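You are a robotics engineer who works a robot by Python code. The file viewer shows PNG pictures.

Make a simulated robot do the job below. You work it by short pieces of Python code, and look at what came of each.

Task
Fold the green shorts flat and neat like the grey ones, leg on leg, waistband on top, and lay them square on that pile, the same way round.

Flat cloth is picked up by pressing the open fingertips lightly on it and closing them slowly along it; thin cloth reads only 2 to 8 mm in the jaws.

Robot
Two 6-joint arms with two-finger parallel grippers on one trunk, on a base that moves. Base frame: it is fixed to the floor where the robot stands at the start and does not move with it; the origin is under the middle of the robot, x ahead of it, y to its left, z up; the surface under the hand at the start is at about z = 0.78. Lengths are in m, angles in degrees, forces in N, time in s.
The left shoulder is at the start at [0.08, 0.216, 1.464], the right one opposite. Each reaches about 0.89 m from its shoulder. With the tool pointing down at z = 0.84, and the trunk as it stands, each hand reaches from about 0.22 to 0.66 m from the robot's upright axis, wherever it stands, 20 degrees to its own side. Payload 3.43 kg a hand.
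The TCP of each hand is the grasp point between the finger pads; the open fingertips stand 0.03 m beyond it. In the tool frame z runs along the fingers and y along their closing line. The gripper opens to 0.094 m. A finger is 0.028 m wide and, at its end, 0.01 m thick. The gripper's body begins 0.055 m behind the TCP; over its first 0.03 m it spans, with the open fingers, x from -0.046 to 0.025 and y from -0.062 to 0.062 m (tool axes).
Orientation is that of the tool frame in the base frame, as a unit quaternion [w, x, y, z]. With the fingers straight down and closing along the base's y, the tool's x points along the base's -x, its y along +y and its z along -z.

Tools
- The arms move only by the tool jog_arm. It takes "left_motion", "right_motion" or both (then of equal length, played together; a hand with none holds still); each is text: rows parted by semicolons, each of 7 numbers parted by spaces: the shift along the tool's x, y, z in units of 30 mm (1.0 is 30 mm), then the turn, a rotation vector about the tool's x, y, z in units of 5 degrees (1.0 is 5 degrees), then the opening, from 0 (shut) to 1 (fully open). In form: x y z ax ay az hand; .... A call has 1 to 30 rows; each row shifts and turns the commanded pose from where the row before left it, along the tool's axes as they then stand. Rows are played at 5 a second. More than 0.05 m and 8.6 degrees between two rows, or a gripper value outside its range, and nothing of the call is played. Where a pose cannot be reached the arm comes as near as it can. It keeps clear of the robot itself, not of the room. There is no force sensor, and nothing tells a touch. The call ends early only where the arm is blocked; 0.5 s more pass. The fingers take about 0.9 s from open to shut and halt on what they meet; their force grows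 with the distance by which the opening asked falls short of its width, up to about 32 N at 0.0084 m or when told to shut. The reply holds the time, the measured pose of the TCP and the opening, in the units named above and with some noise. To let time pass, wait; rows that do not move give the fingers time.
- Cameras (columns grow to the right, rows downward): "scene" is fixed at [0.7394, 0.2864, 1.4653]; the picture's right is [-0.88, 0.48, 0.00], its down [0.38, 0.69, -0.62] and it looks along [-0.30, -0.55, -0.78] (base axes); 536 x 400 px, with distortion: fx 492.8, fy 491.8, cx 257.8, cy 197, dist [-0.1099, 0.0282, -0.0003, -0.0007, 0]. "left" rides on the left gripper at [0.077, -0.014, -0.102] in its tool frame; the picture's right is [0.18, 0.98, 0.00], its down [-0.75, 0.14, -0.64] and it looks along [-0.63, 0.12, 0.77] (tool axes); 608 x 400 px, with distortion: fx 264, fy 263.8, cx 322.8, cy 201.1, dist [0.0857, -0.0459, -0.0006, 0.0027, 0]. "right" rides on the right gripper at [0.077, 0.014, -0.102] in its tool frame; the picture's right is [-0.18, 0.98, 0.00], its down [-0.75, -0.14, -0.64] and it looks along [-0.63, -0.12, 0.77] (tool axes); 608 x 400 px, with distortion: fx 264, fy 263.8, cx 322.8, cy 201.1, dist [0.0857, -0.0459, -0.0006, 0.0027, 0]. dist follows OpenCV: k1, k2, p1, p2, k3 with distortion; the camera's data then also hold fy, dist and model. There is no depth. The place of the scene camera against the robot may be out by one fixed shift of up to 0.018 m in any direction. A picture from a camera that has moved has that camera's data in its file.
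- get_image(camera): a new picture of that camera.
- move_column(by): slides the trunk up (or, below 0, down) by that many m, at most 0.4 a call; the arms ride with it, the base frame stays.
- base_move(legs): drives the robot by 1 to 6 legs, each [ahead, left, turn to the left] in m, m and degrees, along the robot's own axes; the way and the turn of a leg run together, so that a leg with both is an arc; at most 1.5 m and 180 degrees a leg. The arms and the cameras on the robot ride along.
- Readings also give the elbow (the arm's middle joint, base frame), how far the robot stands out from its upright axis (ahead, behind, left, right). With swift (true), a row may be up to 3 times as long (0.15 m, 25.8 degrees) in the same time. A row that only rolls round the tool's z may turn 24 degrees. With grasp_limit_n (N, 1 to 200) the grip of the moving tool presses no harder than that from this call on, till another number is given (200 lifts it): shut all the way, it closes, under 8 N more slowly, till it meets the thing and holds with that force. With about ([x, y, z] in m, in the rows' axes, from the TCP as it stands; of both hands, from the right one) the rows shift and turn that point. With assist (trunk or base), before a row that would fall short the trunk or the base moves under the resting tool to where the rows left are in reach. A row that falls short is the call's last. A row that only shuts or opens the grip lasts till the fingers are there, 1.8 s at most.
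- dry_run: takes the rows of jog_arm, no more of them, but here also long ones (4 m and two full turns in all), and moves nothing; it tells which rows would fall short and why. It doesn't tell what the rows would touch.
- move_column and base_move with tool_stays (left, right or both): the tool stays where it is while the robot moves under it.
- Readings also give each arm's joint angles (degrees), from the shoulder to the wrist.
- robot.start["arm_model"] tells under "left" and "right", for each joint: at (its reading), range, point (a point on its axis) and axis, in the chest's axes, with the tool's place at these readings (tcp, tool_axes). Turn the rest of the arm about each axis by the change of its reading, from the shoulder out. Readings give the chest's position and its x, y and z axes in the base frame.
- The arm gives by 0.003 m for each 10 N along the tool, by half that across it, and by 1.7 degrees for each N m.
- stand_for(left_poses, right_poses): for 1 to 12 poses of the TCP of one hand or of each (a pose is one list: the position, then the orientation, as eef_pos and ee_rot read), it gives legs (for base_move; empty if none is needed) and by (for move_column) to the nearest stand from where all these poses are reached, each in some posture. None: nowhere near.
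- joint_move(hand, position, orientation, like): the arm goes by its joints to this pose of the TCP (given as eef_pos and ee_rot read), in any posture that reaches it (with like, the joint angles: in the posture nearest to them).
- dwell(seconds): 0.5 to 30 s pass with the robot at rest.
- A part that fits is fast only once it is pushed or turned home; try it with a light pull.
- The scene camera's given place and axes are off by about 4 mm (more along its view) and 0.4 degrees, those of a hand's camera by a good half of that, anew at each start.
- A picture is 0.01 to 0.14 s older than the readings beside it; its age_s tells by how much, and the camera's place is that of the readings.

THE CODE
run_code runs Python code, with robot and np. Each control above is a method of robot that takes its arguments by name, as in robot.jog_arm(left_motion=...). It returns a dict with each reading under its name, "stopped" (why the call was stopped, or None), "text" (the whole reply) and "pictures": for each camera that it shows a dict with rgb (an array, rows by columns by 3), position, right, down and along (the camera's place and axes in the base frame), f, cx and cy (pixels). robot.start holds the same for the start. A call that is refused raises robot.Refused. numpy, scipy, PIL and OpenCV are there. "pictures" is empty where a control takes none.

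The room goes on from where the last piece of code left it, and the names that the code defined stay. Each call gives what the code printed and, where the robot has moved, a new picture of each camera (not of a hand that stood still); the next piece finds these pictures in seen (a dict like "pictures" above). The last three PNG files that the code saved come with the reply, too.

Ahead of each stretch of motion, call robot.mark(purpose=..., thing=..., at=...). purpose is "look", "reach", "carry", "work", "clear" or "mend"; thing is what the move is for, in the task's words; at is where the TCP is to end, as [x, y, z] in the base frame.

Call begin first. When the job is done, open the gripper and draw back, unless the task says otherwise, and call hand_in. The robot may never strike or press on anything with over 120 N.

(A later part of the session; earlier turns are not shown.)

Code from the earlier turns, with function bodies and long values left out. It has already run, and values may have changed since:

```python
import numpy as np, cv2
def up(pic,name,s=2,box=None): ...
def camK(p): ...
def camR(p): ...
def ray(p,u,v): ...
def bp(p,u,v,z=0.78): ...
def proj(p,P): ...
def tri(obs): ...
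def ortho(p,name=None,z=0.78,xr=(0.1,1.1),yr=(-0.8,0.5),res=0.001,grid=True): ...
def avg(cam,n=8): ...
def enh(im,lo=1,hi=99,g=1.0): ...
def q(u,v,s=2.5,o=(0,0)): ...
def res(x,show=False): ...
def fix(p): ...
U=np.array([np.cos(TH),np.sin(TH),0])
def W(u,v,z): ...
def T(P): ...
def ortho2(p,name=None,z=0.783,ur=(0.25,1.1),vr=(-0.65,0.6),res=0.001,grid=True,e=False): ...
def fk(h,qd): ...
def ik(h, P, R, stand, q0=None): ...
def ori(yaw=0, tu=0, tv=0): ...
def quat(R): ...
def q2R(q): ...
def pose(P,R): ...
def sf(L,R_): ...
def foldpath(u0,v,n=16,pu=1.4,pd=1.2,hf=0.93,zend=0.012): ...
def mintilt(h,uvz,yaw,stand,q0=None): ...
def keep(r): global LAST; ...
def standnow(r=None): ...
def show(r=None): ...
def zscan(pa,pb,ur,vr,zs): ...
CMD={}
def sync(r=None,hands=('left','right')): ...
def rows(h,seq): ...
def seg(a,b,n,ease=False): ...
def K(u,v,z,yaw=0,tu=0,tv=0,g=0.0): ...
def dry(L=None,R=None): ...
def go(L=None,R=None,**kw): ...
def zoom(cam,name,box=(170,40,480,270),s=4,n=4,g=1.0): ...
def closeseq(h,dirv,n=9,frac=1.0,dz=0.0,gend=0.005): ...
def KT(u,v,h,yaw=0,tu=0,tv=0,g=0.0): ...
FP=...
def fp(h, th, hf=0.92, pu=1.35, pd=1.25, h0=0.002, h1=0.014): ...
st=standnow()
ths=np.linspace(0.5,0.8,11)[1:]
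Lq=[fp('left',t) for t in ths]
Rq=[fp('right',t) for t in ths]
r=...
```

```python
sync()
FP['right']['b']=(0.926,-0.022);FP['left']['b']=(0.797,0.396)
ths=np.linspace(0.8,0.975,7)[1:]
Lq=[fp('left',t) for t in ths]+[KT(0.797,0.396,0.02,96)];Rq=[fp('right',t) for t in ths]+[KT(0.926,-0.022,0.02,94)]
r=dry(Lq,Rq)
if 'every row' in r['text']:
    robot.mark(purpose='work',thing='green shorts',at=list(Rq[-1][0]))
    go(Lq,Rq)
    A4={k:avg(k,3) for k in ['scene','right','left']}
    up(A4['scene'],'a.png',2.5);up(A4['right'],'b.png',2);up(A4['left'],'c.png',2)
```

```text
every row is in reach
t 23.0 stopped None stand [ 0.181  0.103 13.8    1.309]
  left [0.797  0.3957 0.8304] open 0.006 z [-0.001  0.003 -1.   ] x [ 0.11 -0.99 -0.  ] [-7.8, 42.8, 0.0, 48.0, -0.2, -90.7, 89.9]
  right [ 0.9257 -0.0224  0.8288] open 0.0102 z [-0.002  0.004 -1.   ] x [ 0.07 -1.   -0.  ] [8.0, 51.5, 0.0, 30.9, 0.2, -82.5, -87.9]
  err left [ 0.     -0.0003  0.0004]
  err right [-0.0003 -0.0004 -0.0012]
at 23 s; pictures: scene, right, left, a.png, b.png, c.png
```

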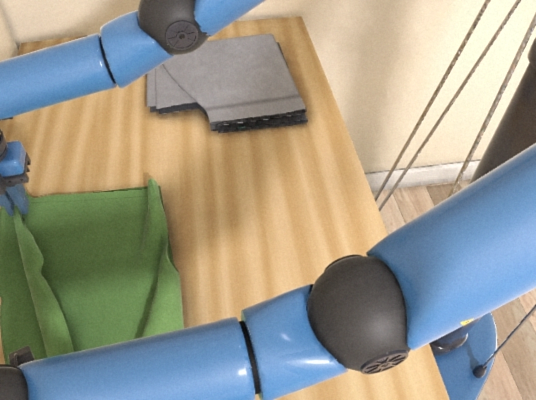

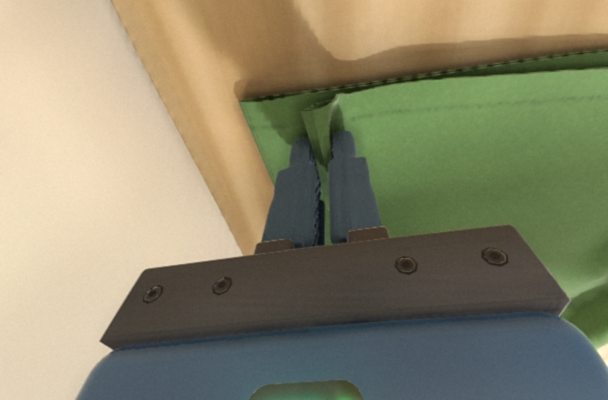

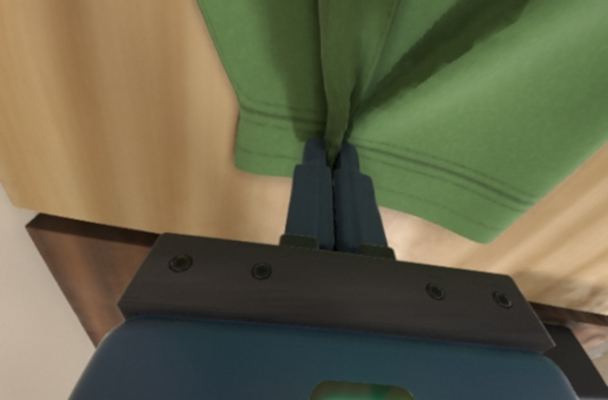

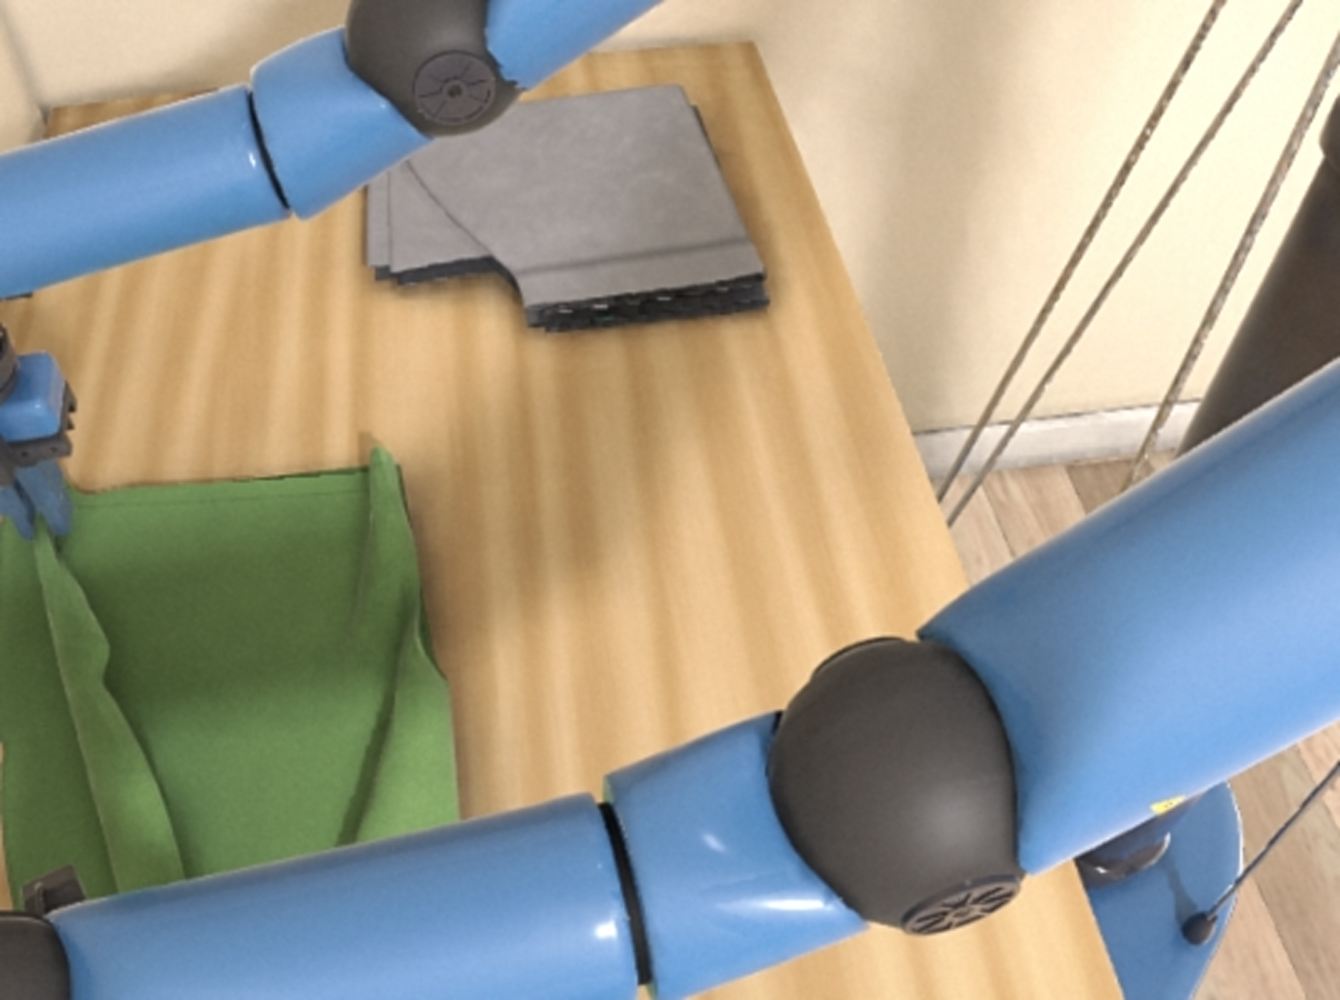

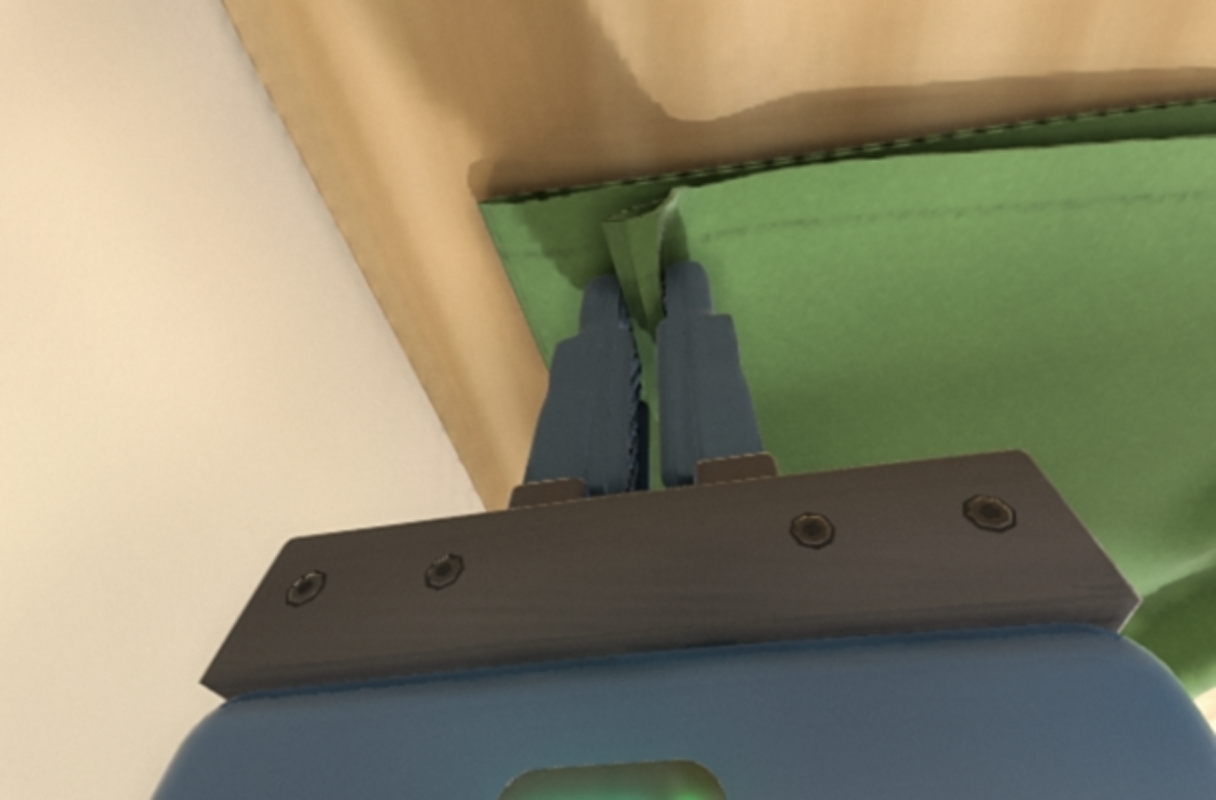

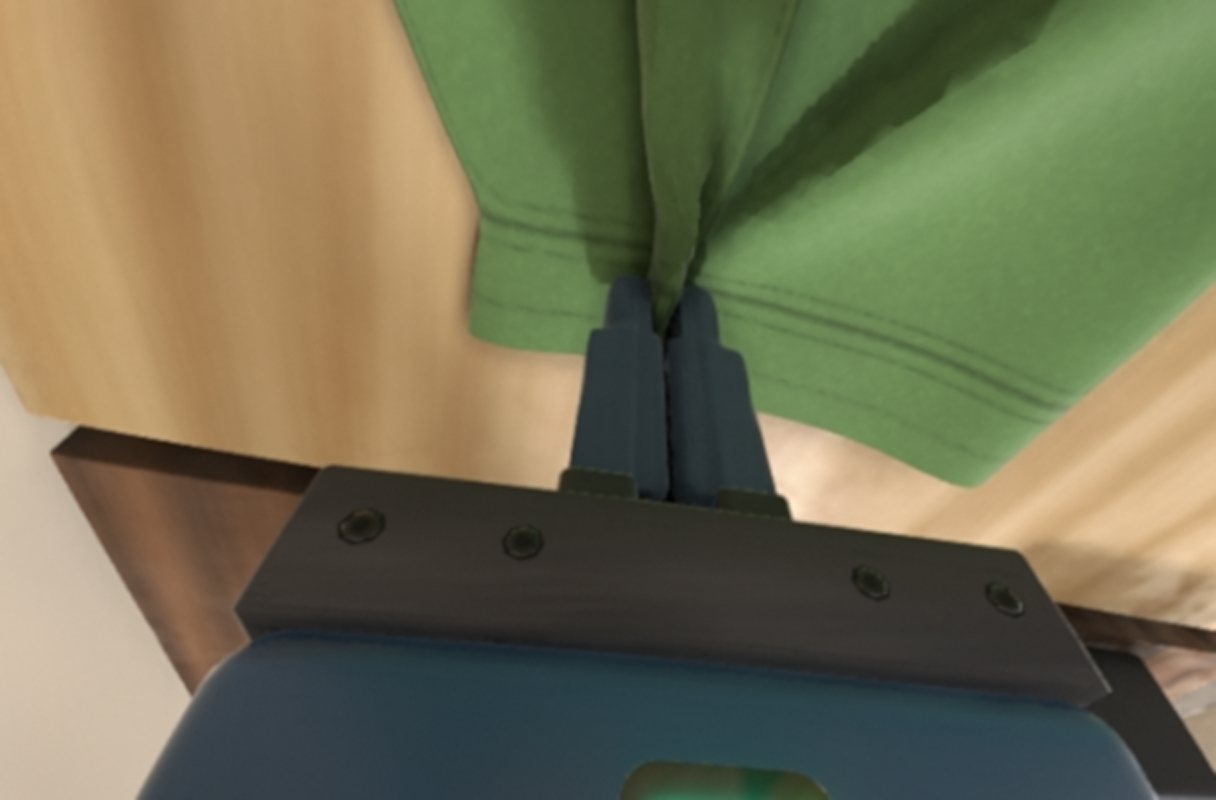

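```python
ortho2(A4['scene'],'a.png',z=0.79,ur=(0.55,1.02),vr=(-0.15,0.35),res=0.0005)
ortho2(A4['right'],'b.png',z=0.79,ur=(0.65,1.05),vr=(-0.12,0.1),res=0.0004)
ortho2(A4['left'],'c.png',z=0.79,ur=(0.55,0.95),vr=(0.25,0.5),res=0.0004);
```

```text
at 23 s; pictures: a.png, b.png, c.png
```

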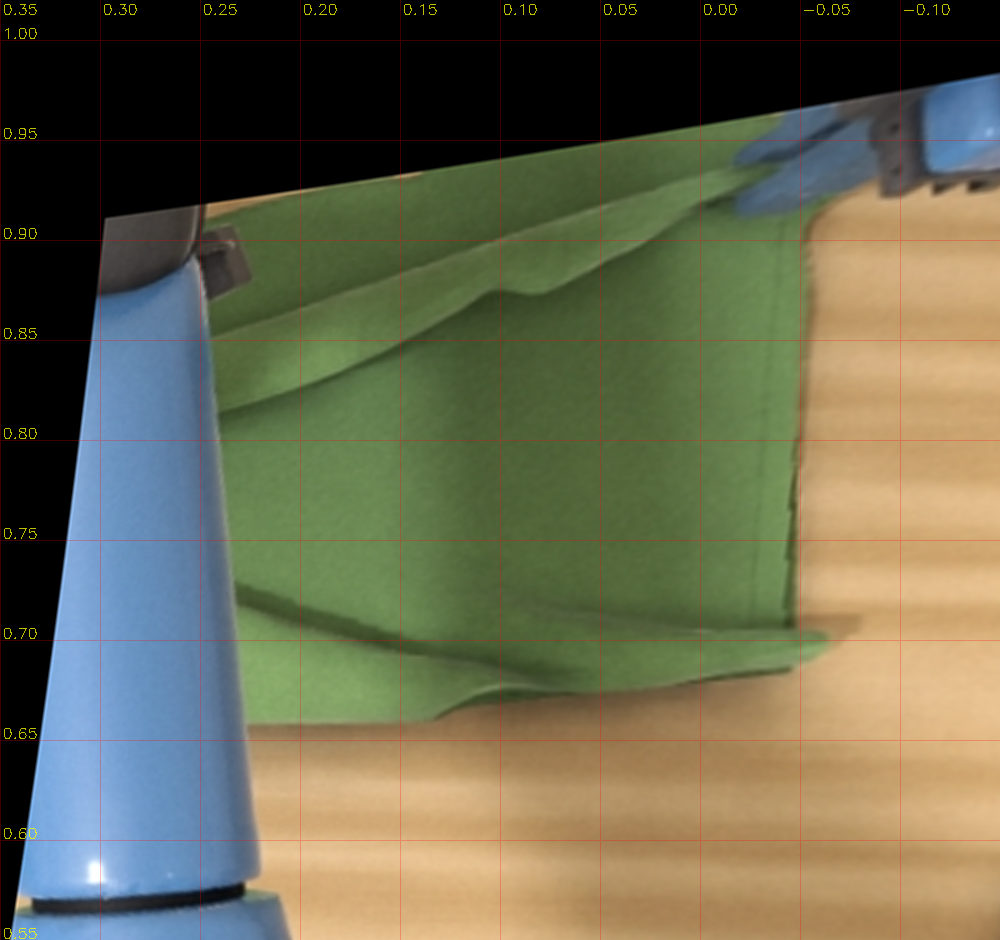

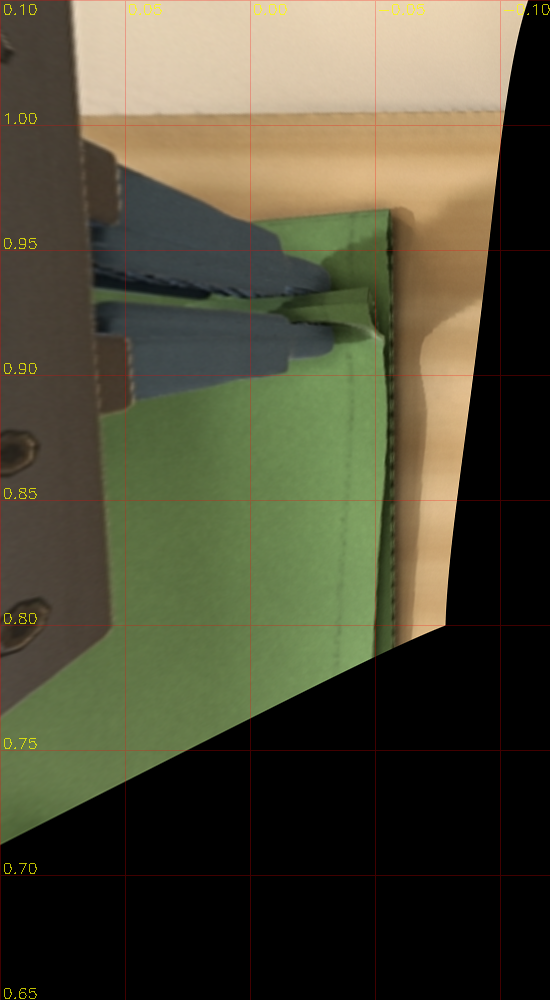

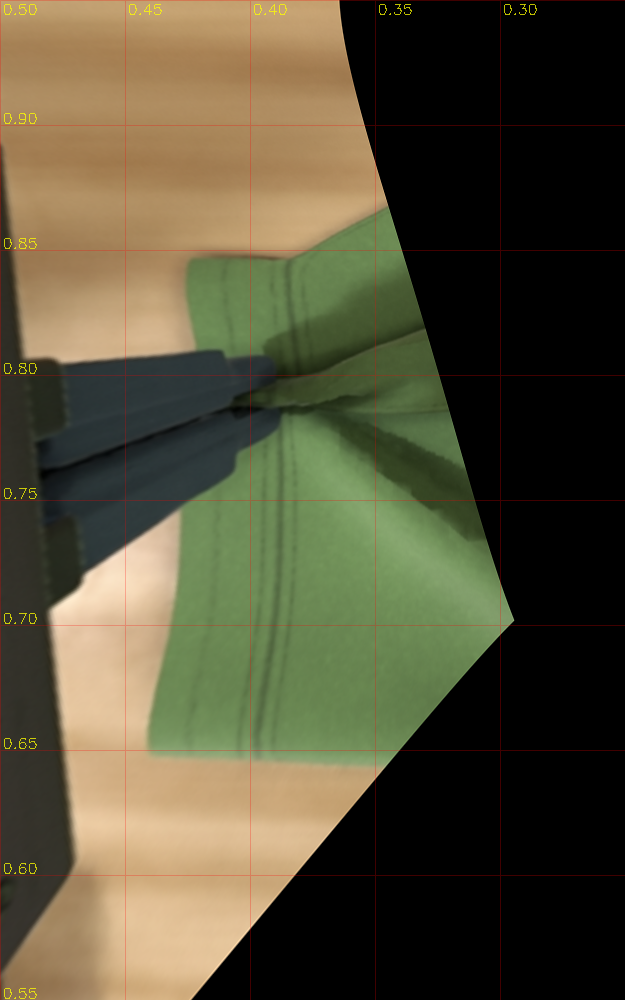

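```python
Lq=[KT(0.797,0.396,0.02,96,0,g=0.018),KT(0.801,0.396,0.02,96,0,g=0.03),KT(0.808,0.396,0.021,96,0,g=0.042),KT(0.816,0.396,0.022,96,0,g=0.054),KT(0.822,0.396,0.024,96,0,g=0.054)]
Rq=[KT(0.926,-0.022,0.02,94,0,g=0.02),KT(0.930,-0.022,0.02,94,3,g=0.03),KT(0.936,-0.022,0.022,94,6,g=0.04),KT(0.942,-0.022,0.024,94,9,g=0.05),KT(0.947,-0.022,0.026,94,12,g=0.05)]
r=dry(Lq,Rq)
if 'every row' in r['text']:
    robot.mark(purpose='clear',thing='green shorts',at=list(Rq[-1][0]))
    go(Lq,Rq)
    A4={k:avg(k,3) for k in ['scene','right','left']}
    up(A4['scene'],'a.png',2.5);up(A4['right'],'b.png',2);up(A4['left'],'c.png',2)
```

```text
every row is in reach
t 24.9 stopped None stand [ 0.181  0.103 13.8    1.309]
  left [0.8222 0.3965 0.8338] open 0.0537 z [-0.002  0.004 -1.   ] x [ 0.11 -0.99 -0.  ] [-8.0, 51.2, 0.0, 32.6, -0.2, -83.8, 90.1]
  right [ 0.9401 -0.0227  0.8336] open 0.0495 z [ 0.206 -0.004 -0.978] x [ 0.06 -1.    0.02] [7.6, 42.2, 0.0, 49.0, -1.6, -79.4, -87.4]
  err left [ 0.0002  0.0005 -0.0002]
  err right [-0.0007 -0.0007 -0.0017]
at 25 s; pictures: scene, right, left, a.png, b.png, c.png
```

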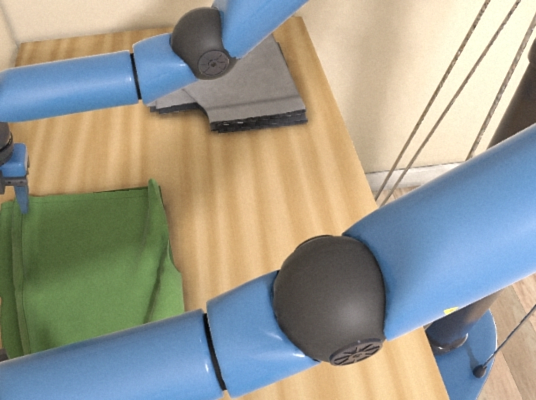

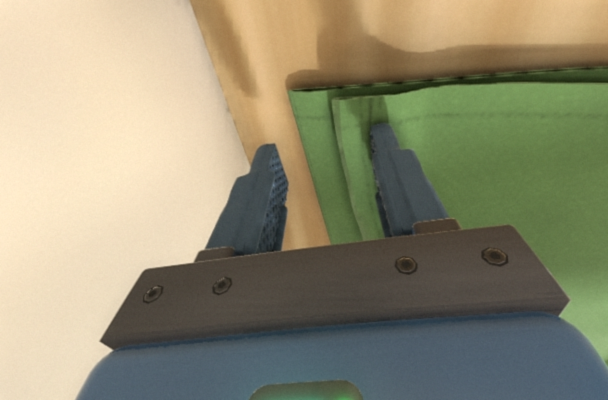

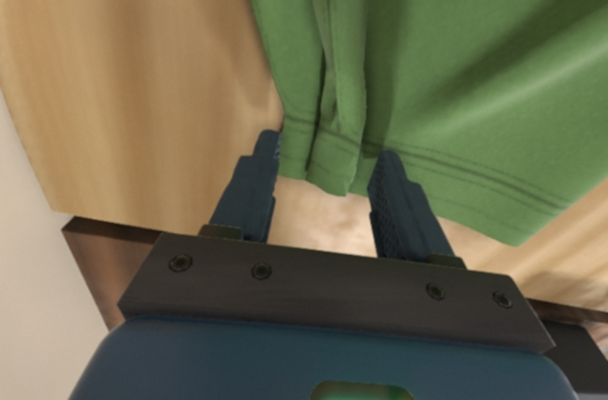

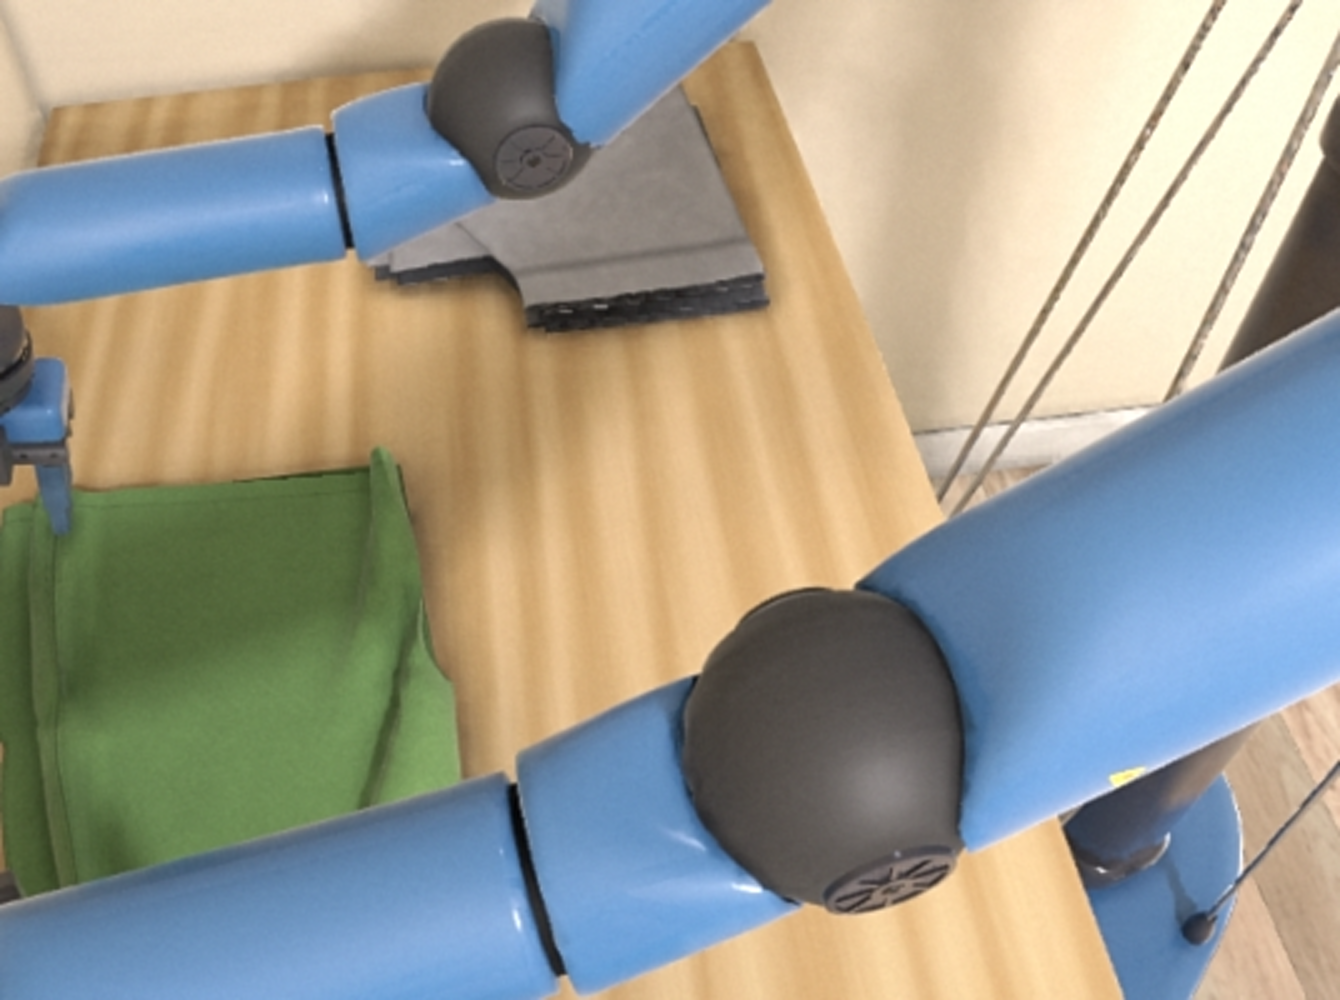

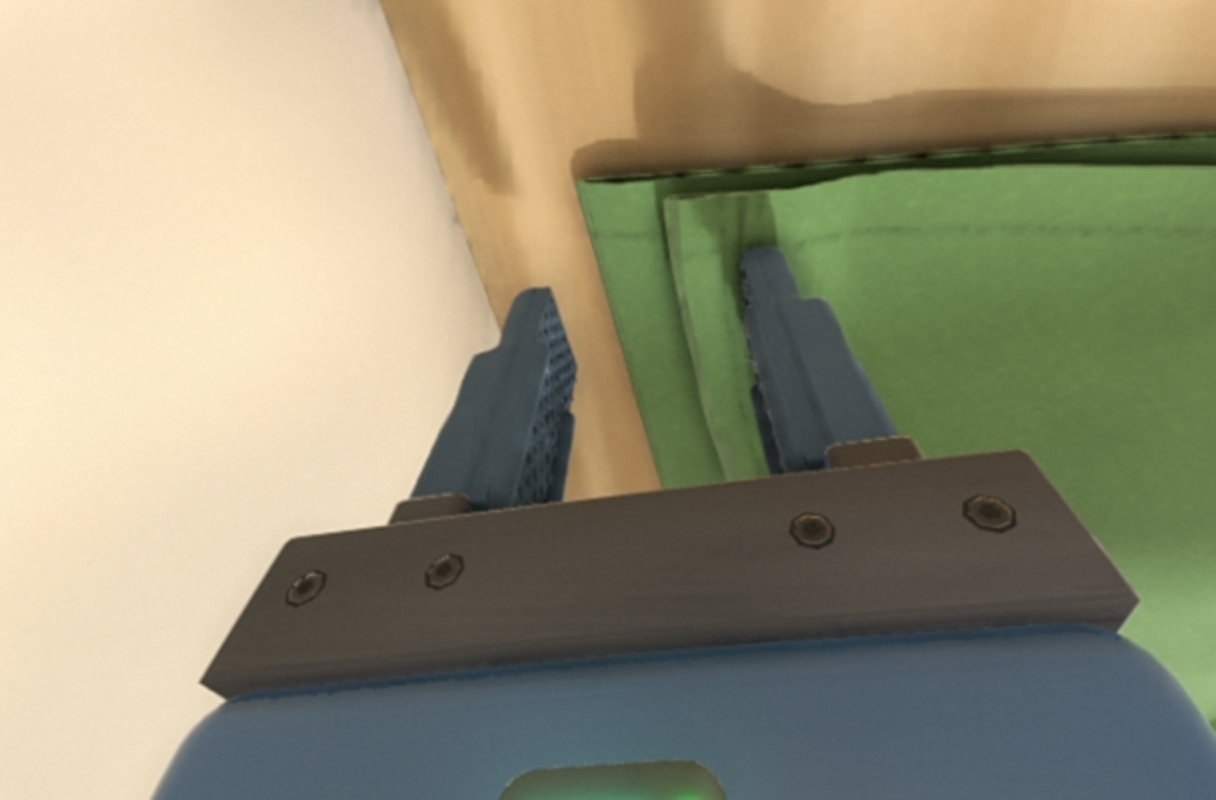

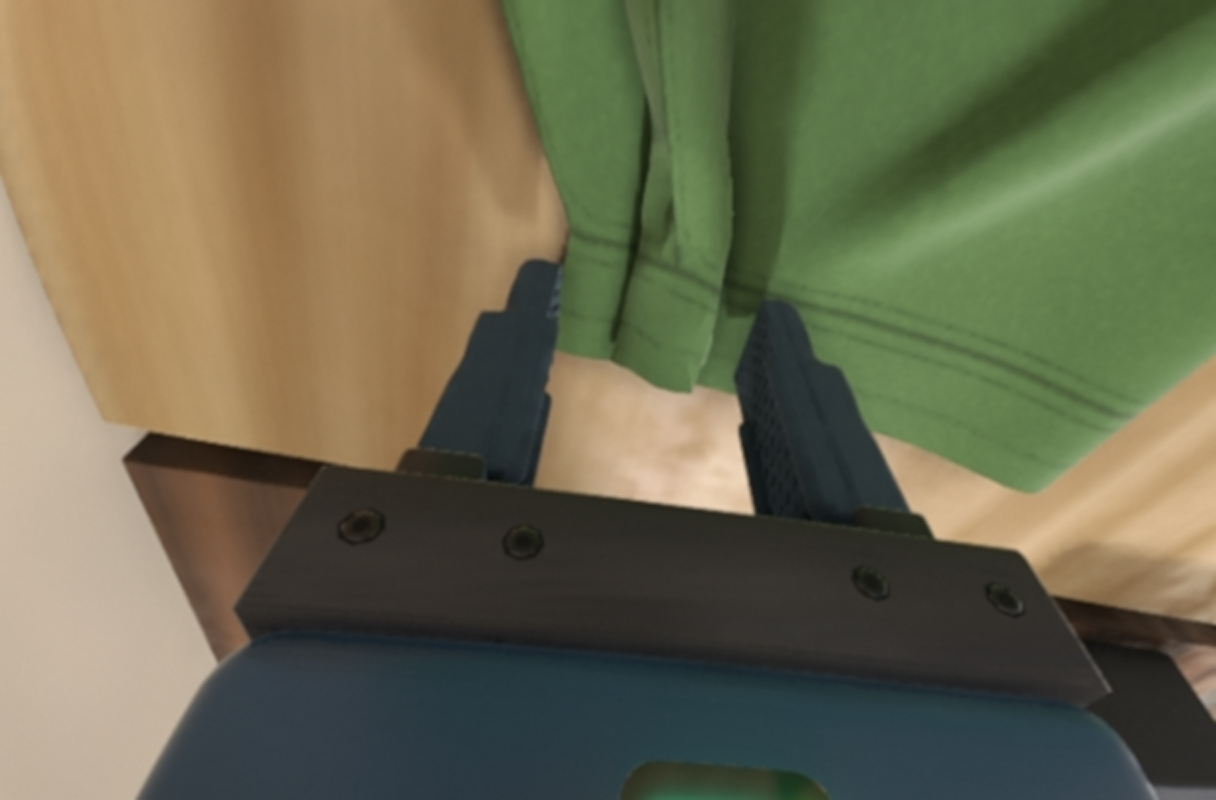

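```python
zoom('right','a.png',box=(270,50,480,200),s=6,n=8,g=0.8);zoom('left','b.png',box=(230,0,480,230),s=5,n=8,g=0.8)
ortho2(avg('scene',6),'c.png',z=0.79,ur=(0.6,1.0),vr=(-0.12,0.3),res=0.0004);
```

```text
at 25 s; pictures: a.png, b.png, c.png
```

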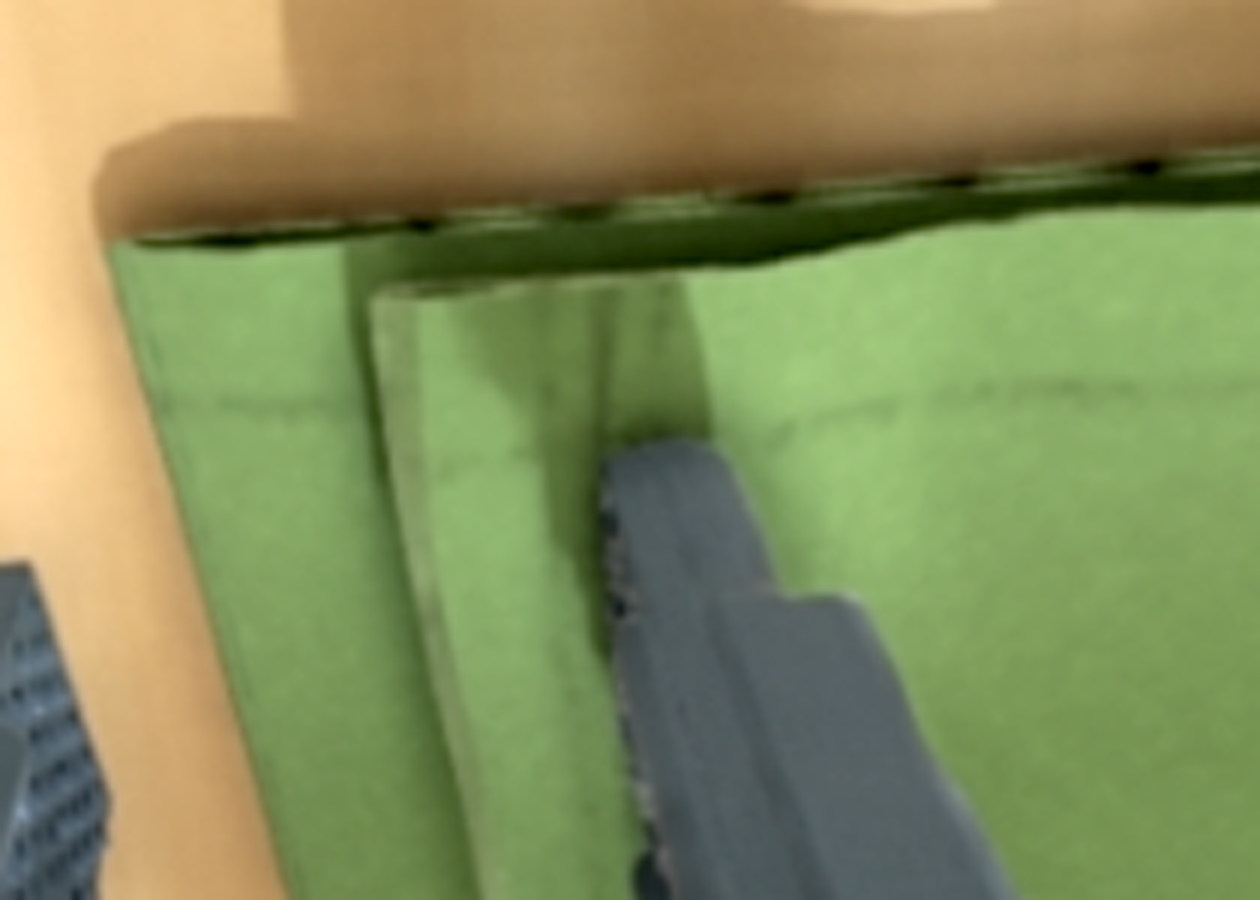

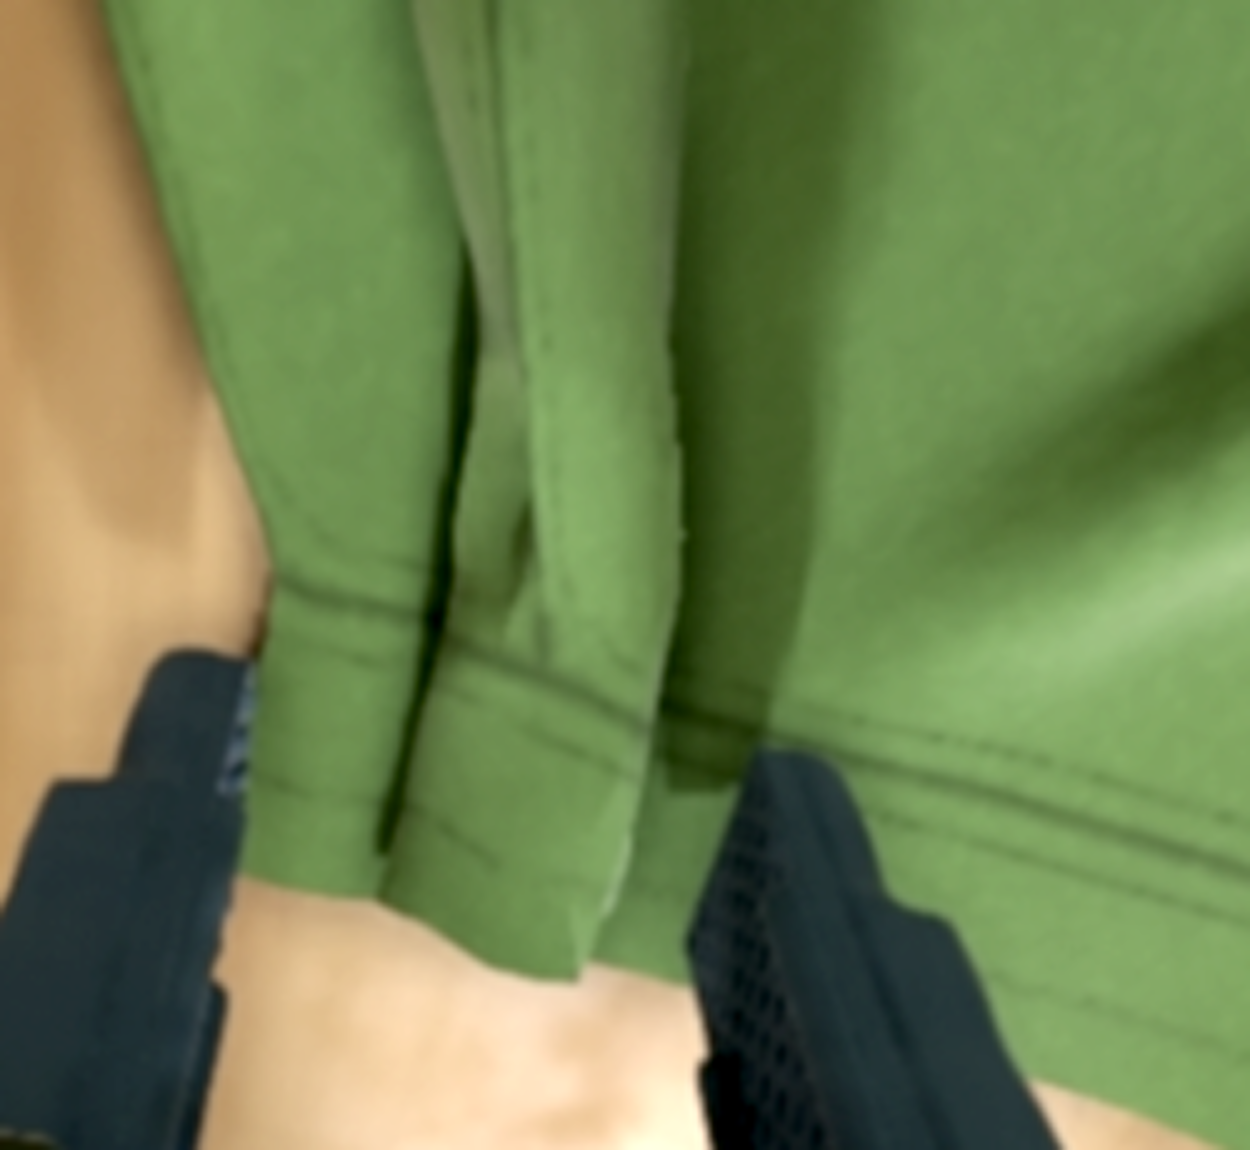

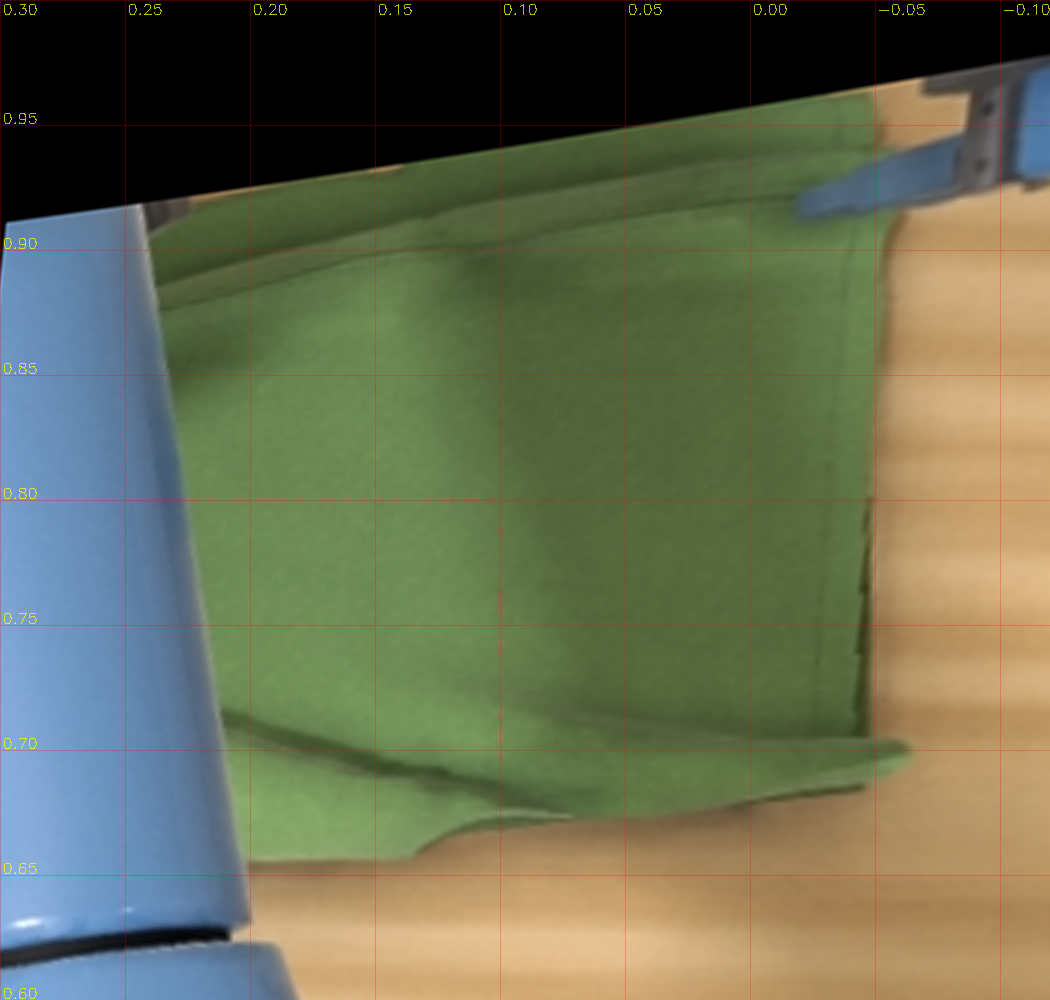

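```python
def KN(u,v,h,yaw,tu,g,tv=0):
    R=ori(yaw,tu,tv);y=R[:,1]*np.sign(R[:,1]@U)
    return (W(u,v,0.78+h)+y*(g/2+0.005)-R[:,2]*0.03,R,g)
def neartip(h):
    P,R,g=CMD[h];y=R[:,1]*np.sign(R[:,1]@U);return T(P+R[:,2]*0.03-y*(g/2+0.005))-[0,0,.78]
print(neartip('left'),neartip('right'))
Rq=[KN(0.912,-0.02,0.022,94,14,0.03),KN(0.908,-0.018,0.022,94,16,0.016),KN(0.906,-0.016,0.016,94,18,0.016),KN(0.906,-0.016,0.0085,94,18,0.016),KN(0.913,-0.016,0.008,94,18,0.016),KN(0.920,-0.016,0.008,94,18,0.016),KN(0.927,-0.016,0.008,94,18,0.016)]
Lq=[KN(0.786,0.394,0.022,96,3,0.054),KN(0.783,0.392,0.02,96,6,0.054),KN(0.781,0.39,0.016,96,9,0.054),KN(0.781,0.39,0.0115,96,12,0.054),KN(0.788,0.39,0.011,96,12,0.054),KN(0.795,0.39,0.011,96,12,0.054),KN(0.802,0.39,0.011,96,12,0.054)]
r=dry(Lq,Rq)
if 'every row' in r['text']:
    robot.mark(purpose='work',thing='green shorts',at=list(Rq[-1][0]))
    go(Lq,Rq)
    zoom('right','a.png',box=(230,30,530,230),s=4,n=4,g=0.8);zoom('left','b.png',box=(200,0,520,240),s=4,n=4,g=0.8)
    ortho2(avg('scene',4),'c.png',z=0.79,ur=(0.6,1.0),vr=(-0.12,0.3),res=0.0004);
```

```text
[0.7901753  0.39265509 0.024     ] [ 0.91772705 -0.02409269  0.01977784]
every row is in reach
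t 26.7 stopped None stand [ 0.181  0.103 13.8    1.309]
  left [0.8272 0.3939 0.8266] open 0.0537 z [ 0.206  0.003 -0.979] x [ 0.1  -0.99  0.02] [-7.9, 40.0, 0.0, 51.7, 1.2, -80.0, 89.8]
  right [ 0.9289 -0.016   0.8195] open 0.0156 z [ 0.308  0.002 -0.951] x [ 0.06 -1.    0.02] [6.7, 35.1, 0.0, 58.2, -2.1, -75.5, -86.4]
  err left [ 0.0003  0.0005 -0.0004]
  err right [-0.0012 -0.0009 -0.001 ]
at 27 s; pictures: scene, right, left, a.png, b.png, c.png
```

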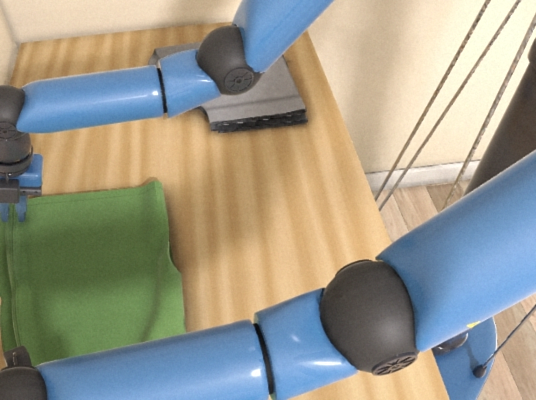

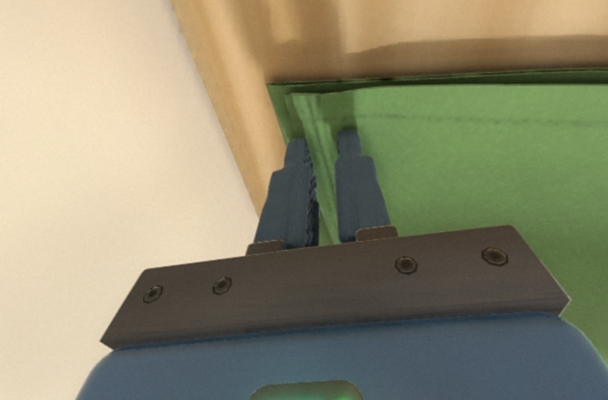

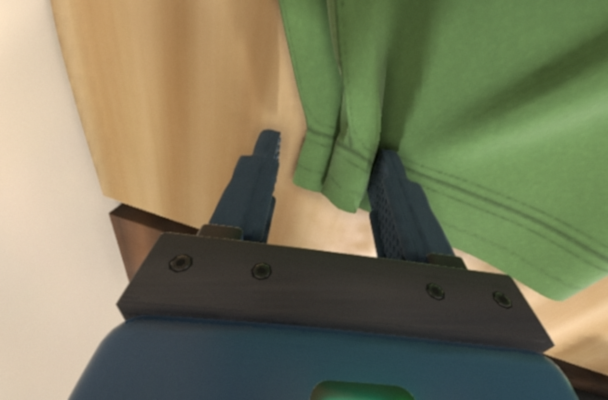

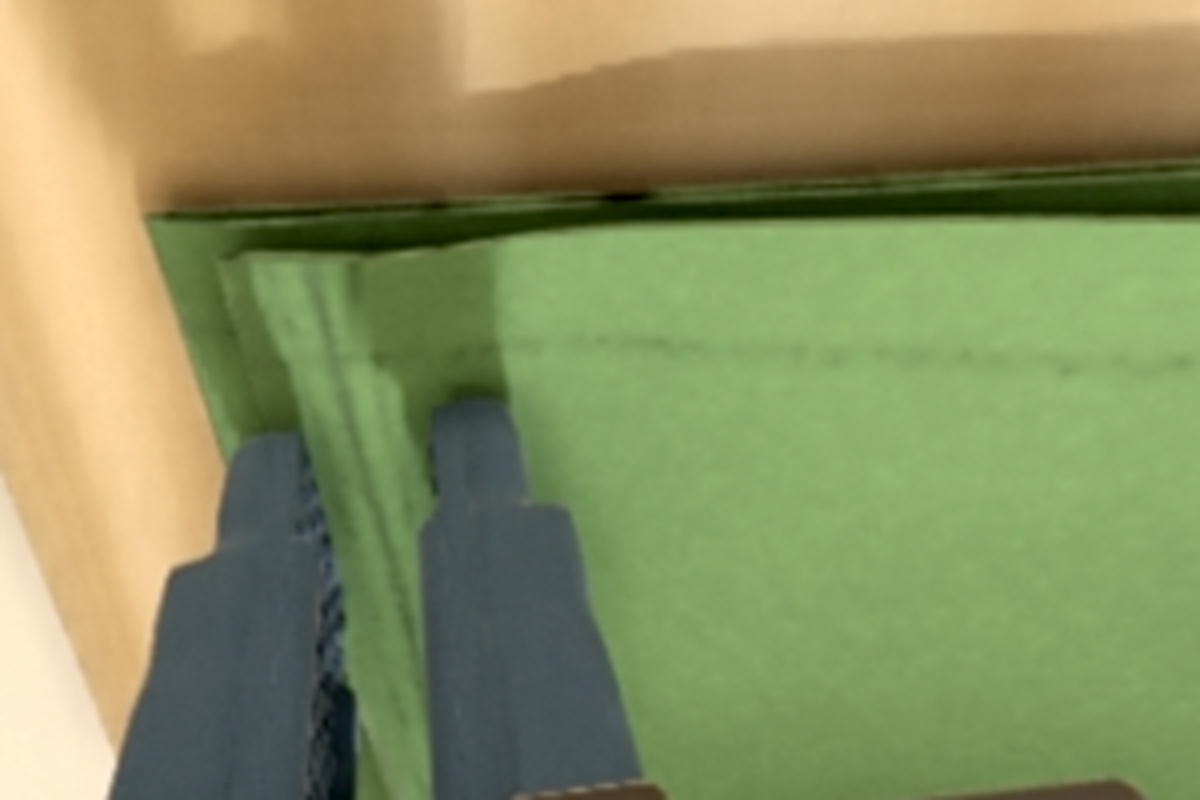

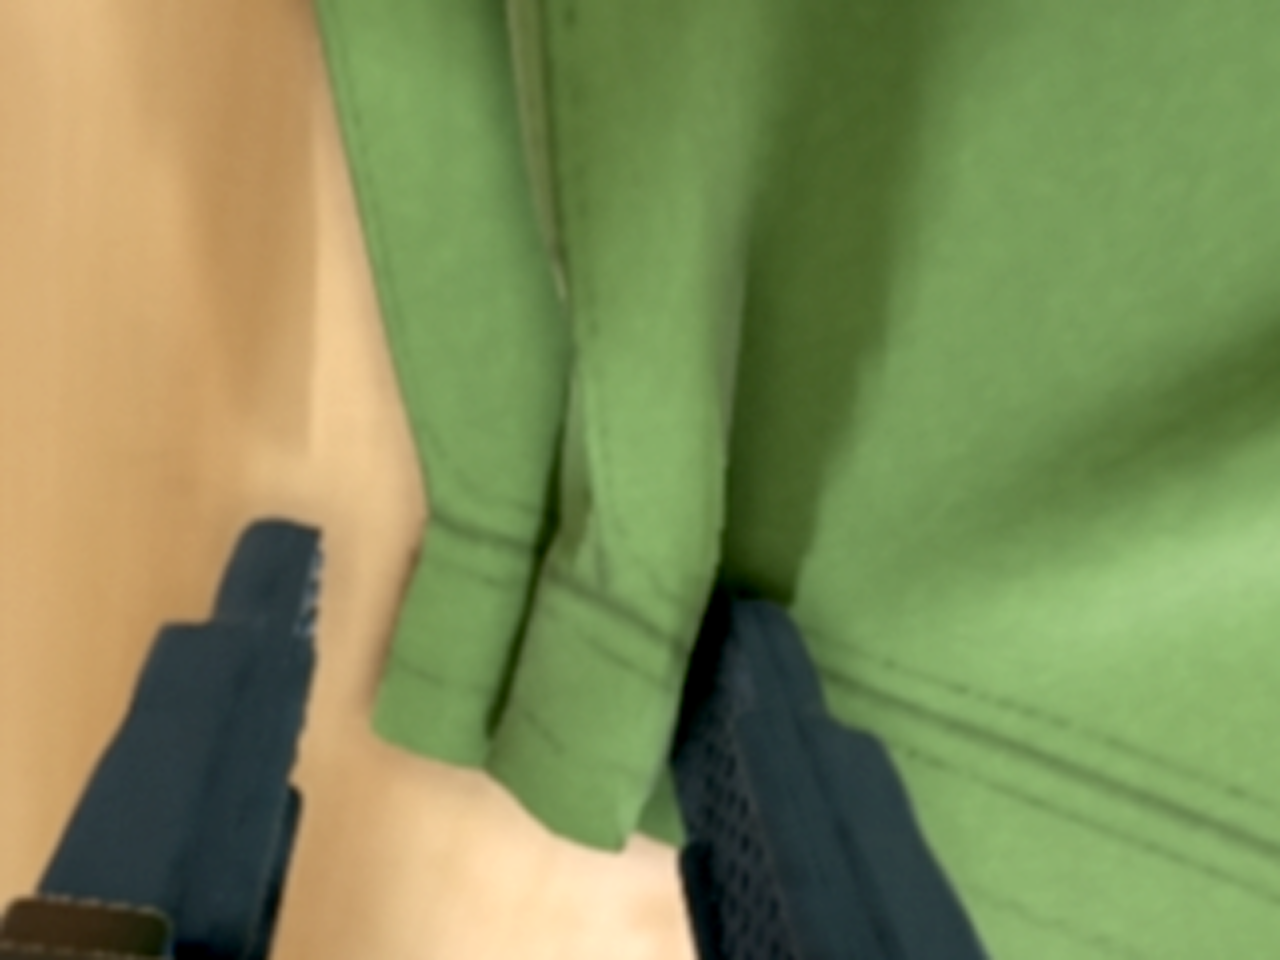

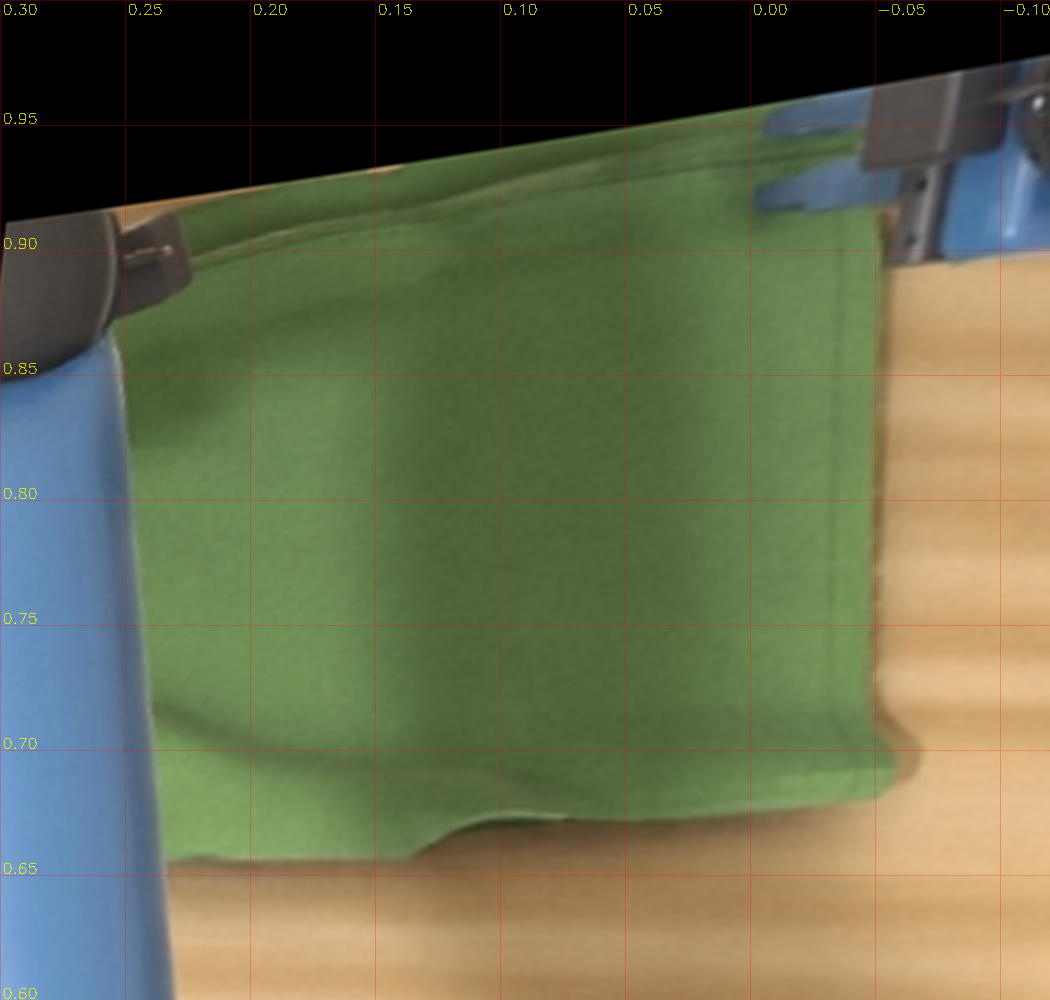

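```python
Rq=[KN(0.927+0.0055*i,-0.016,0.008,94,18+i,0.016) for i in range(1,5)]
Lq=[KN(0.802+0.0065*i,0.39,0.011,96,12+1.5*i,0.054) for i in range(1,5)]
r=dry(Lq,Rq)
if 'every row' in r['text']:
    robot.mark(purpose='work',thing='green shorts',at=list(Rq[-1][0]))
    go(Lq,Rq)
    zoom('right','a.png',box=(230,30,530,230),s=4,n=4,g=0.8);zoom('left','b.png',box=(200,0,600,300),s=3.2,n=4,g=0.8)
    ortho2(avg('scene',4),'c.png',z=0.79,ur=(0.6,1.0),vr=(-0.12,0.3),res=0.0004);
```

```text
every row is in reach
t 27.9 stopped None stand [ 0.181  0.103 13.8    1.309]
  left [0.8496 0.3939 0.8294] open 0.054 z [ 0.31  -0.    -0.951] x [ 0.1  -0.99  0.03] [-7.8, 40.4, 0.0, 50.4, 2.1, -73.0, 89.6]
  right [ 0.9489 -0.0155  0.8195] open 0.0156 z [ 0.37   0.003 -0.929] x [ 0.06 -1.    0.02] [6.8, 36.8, 0.0, 54.3, -2.7, -69.5, -86.2]
  err left [0.0006 0.0006 0.    ]
  err right [-0.0009 -0.0004 -0.0012]
at 28 s; pictures: scene, right, left, a.png, b.png, c.png
```

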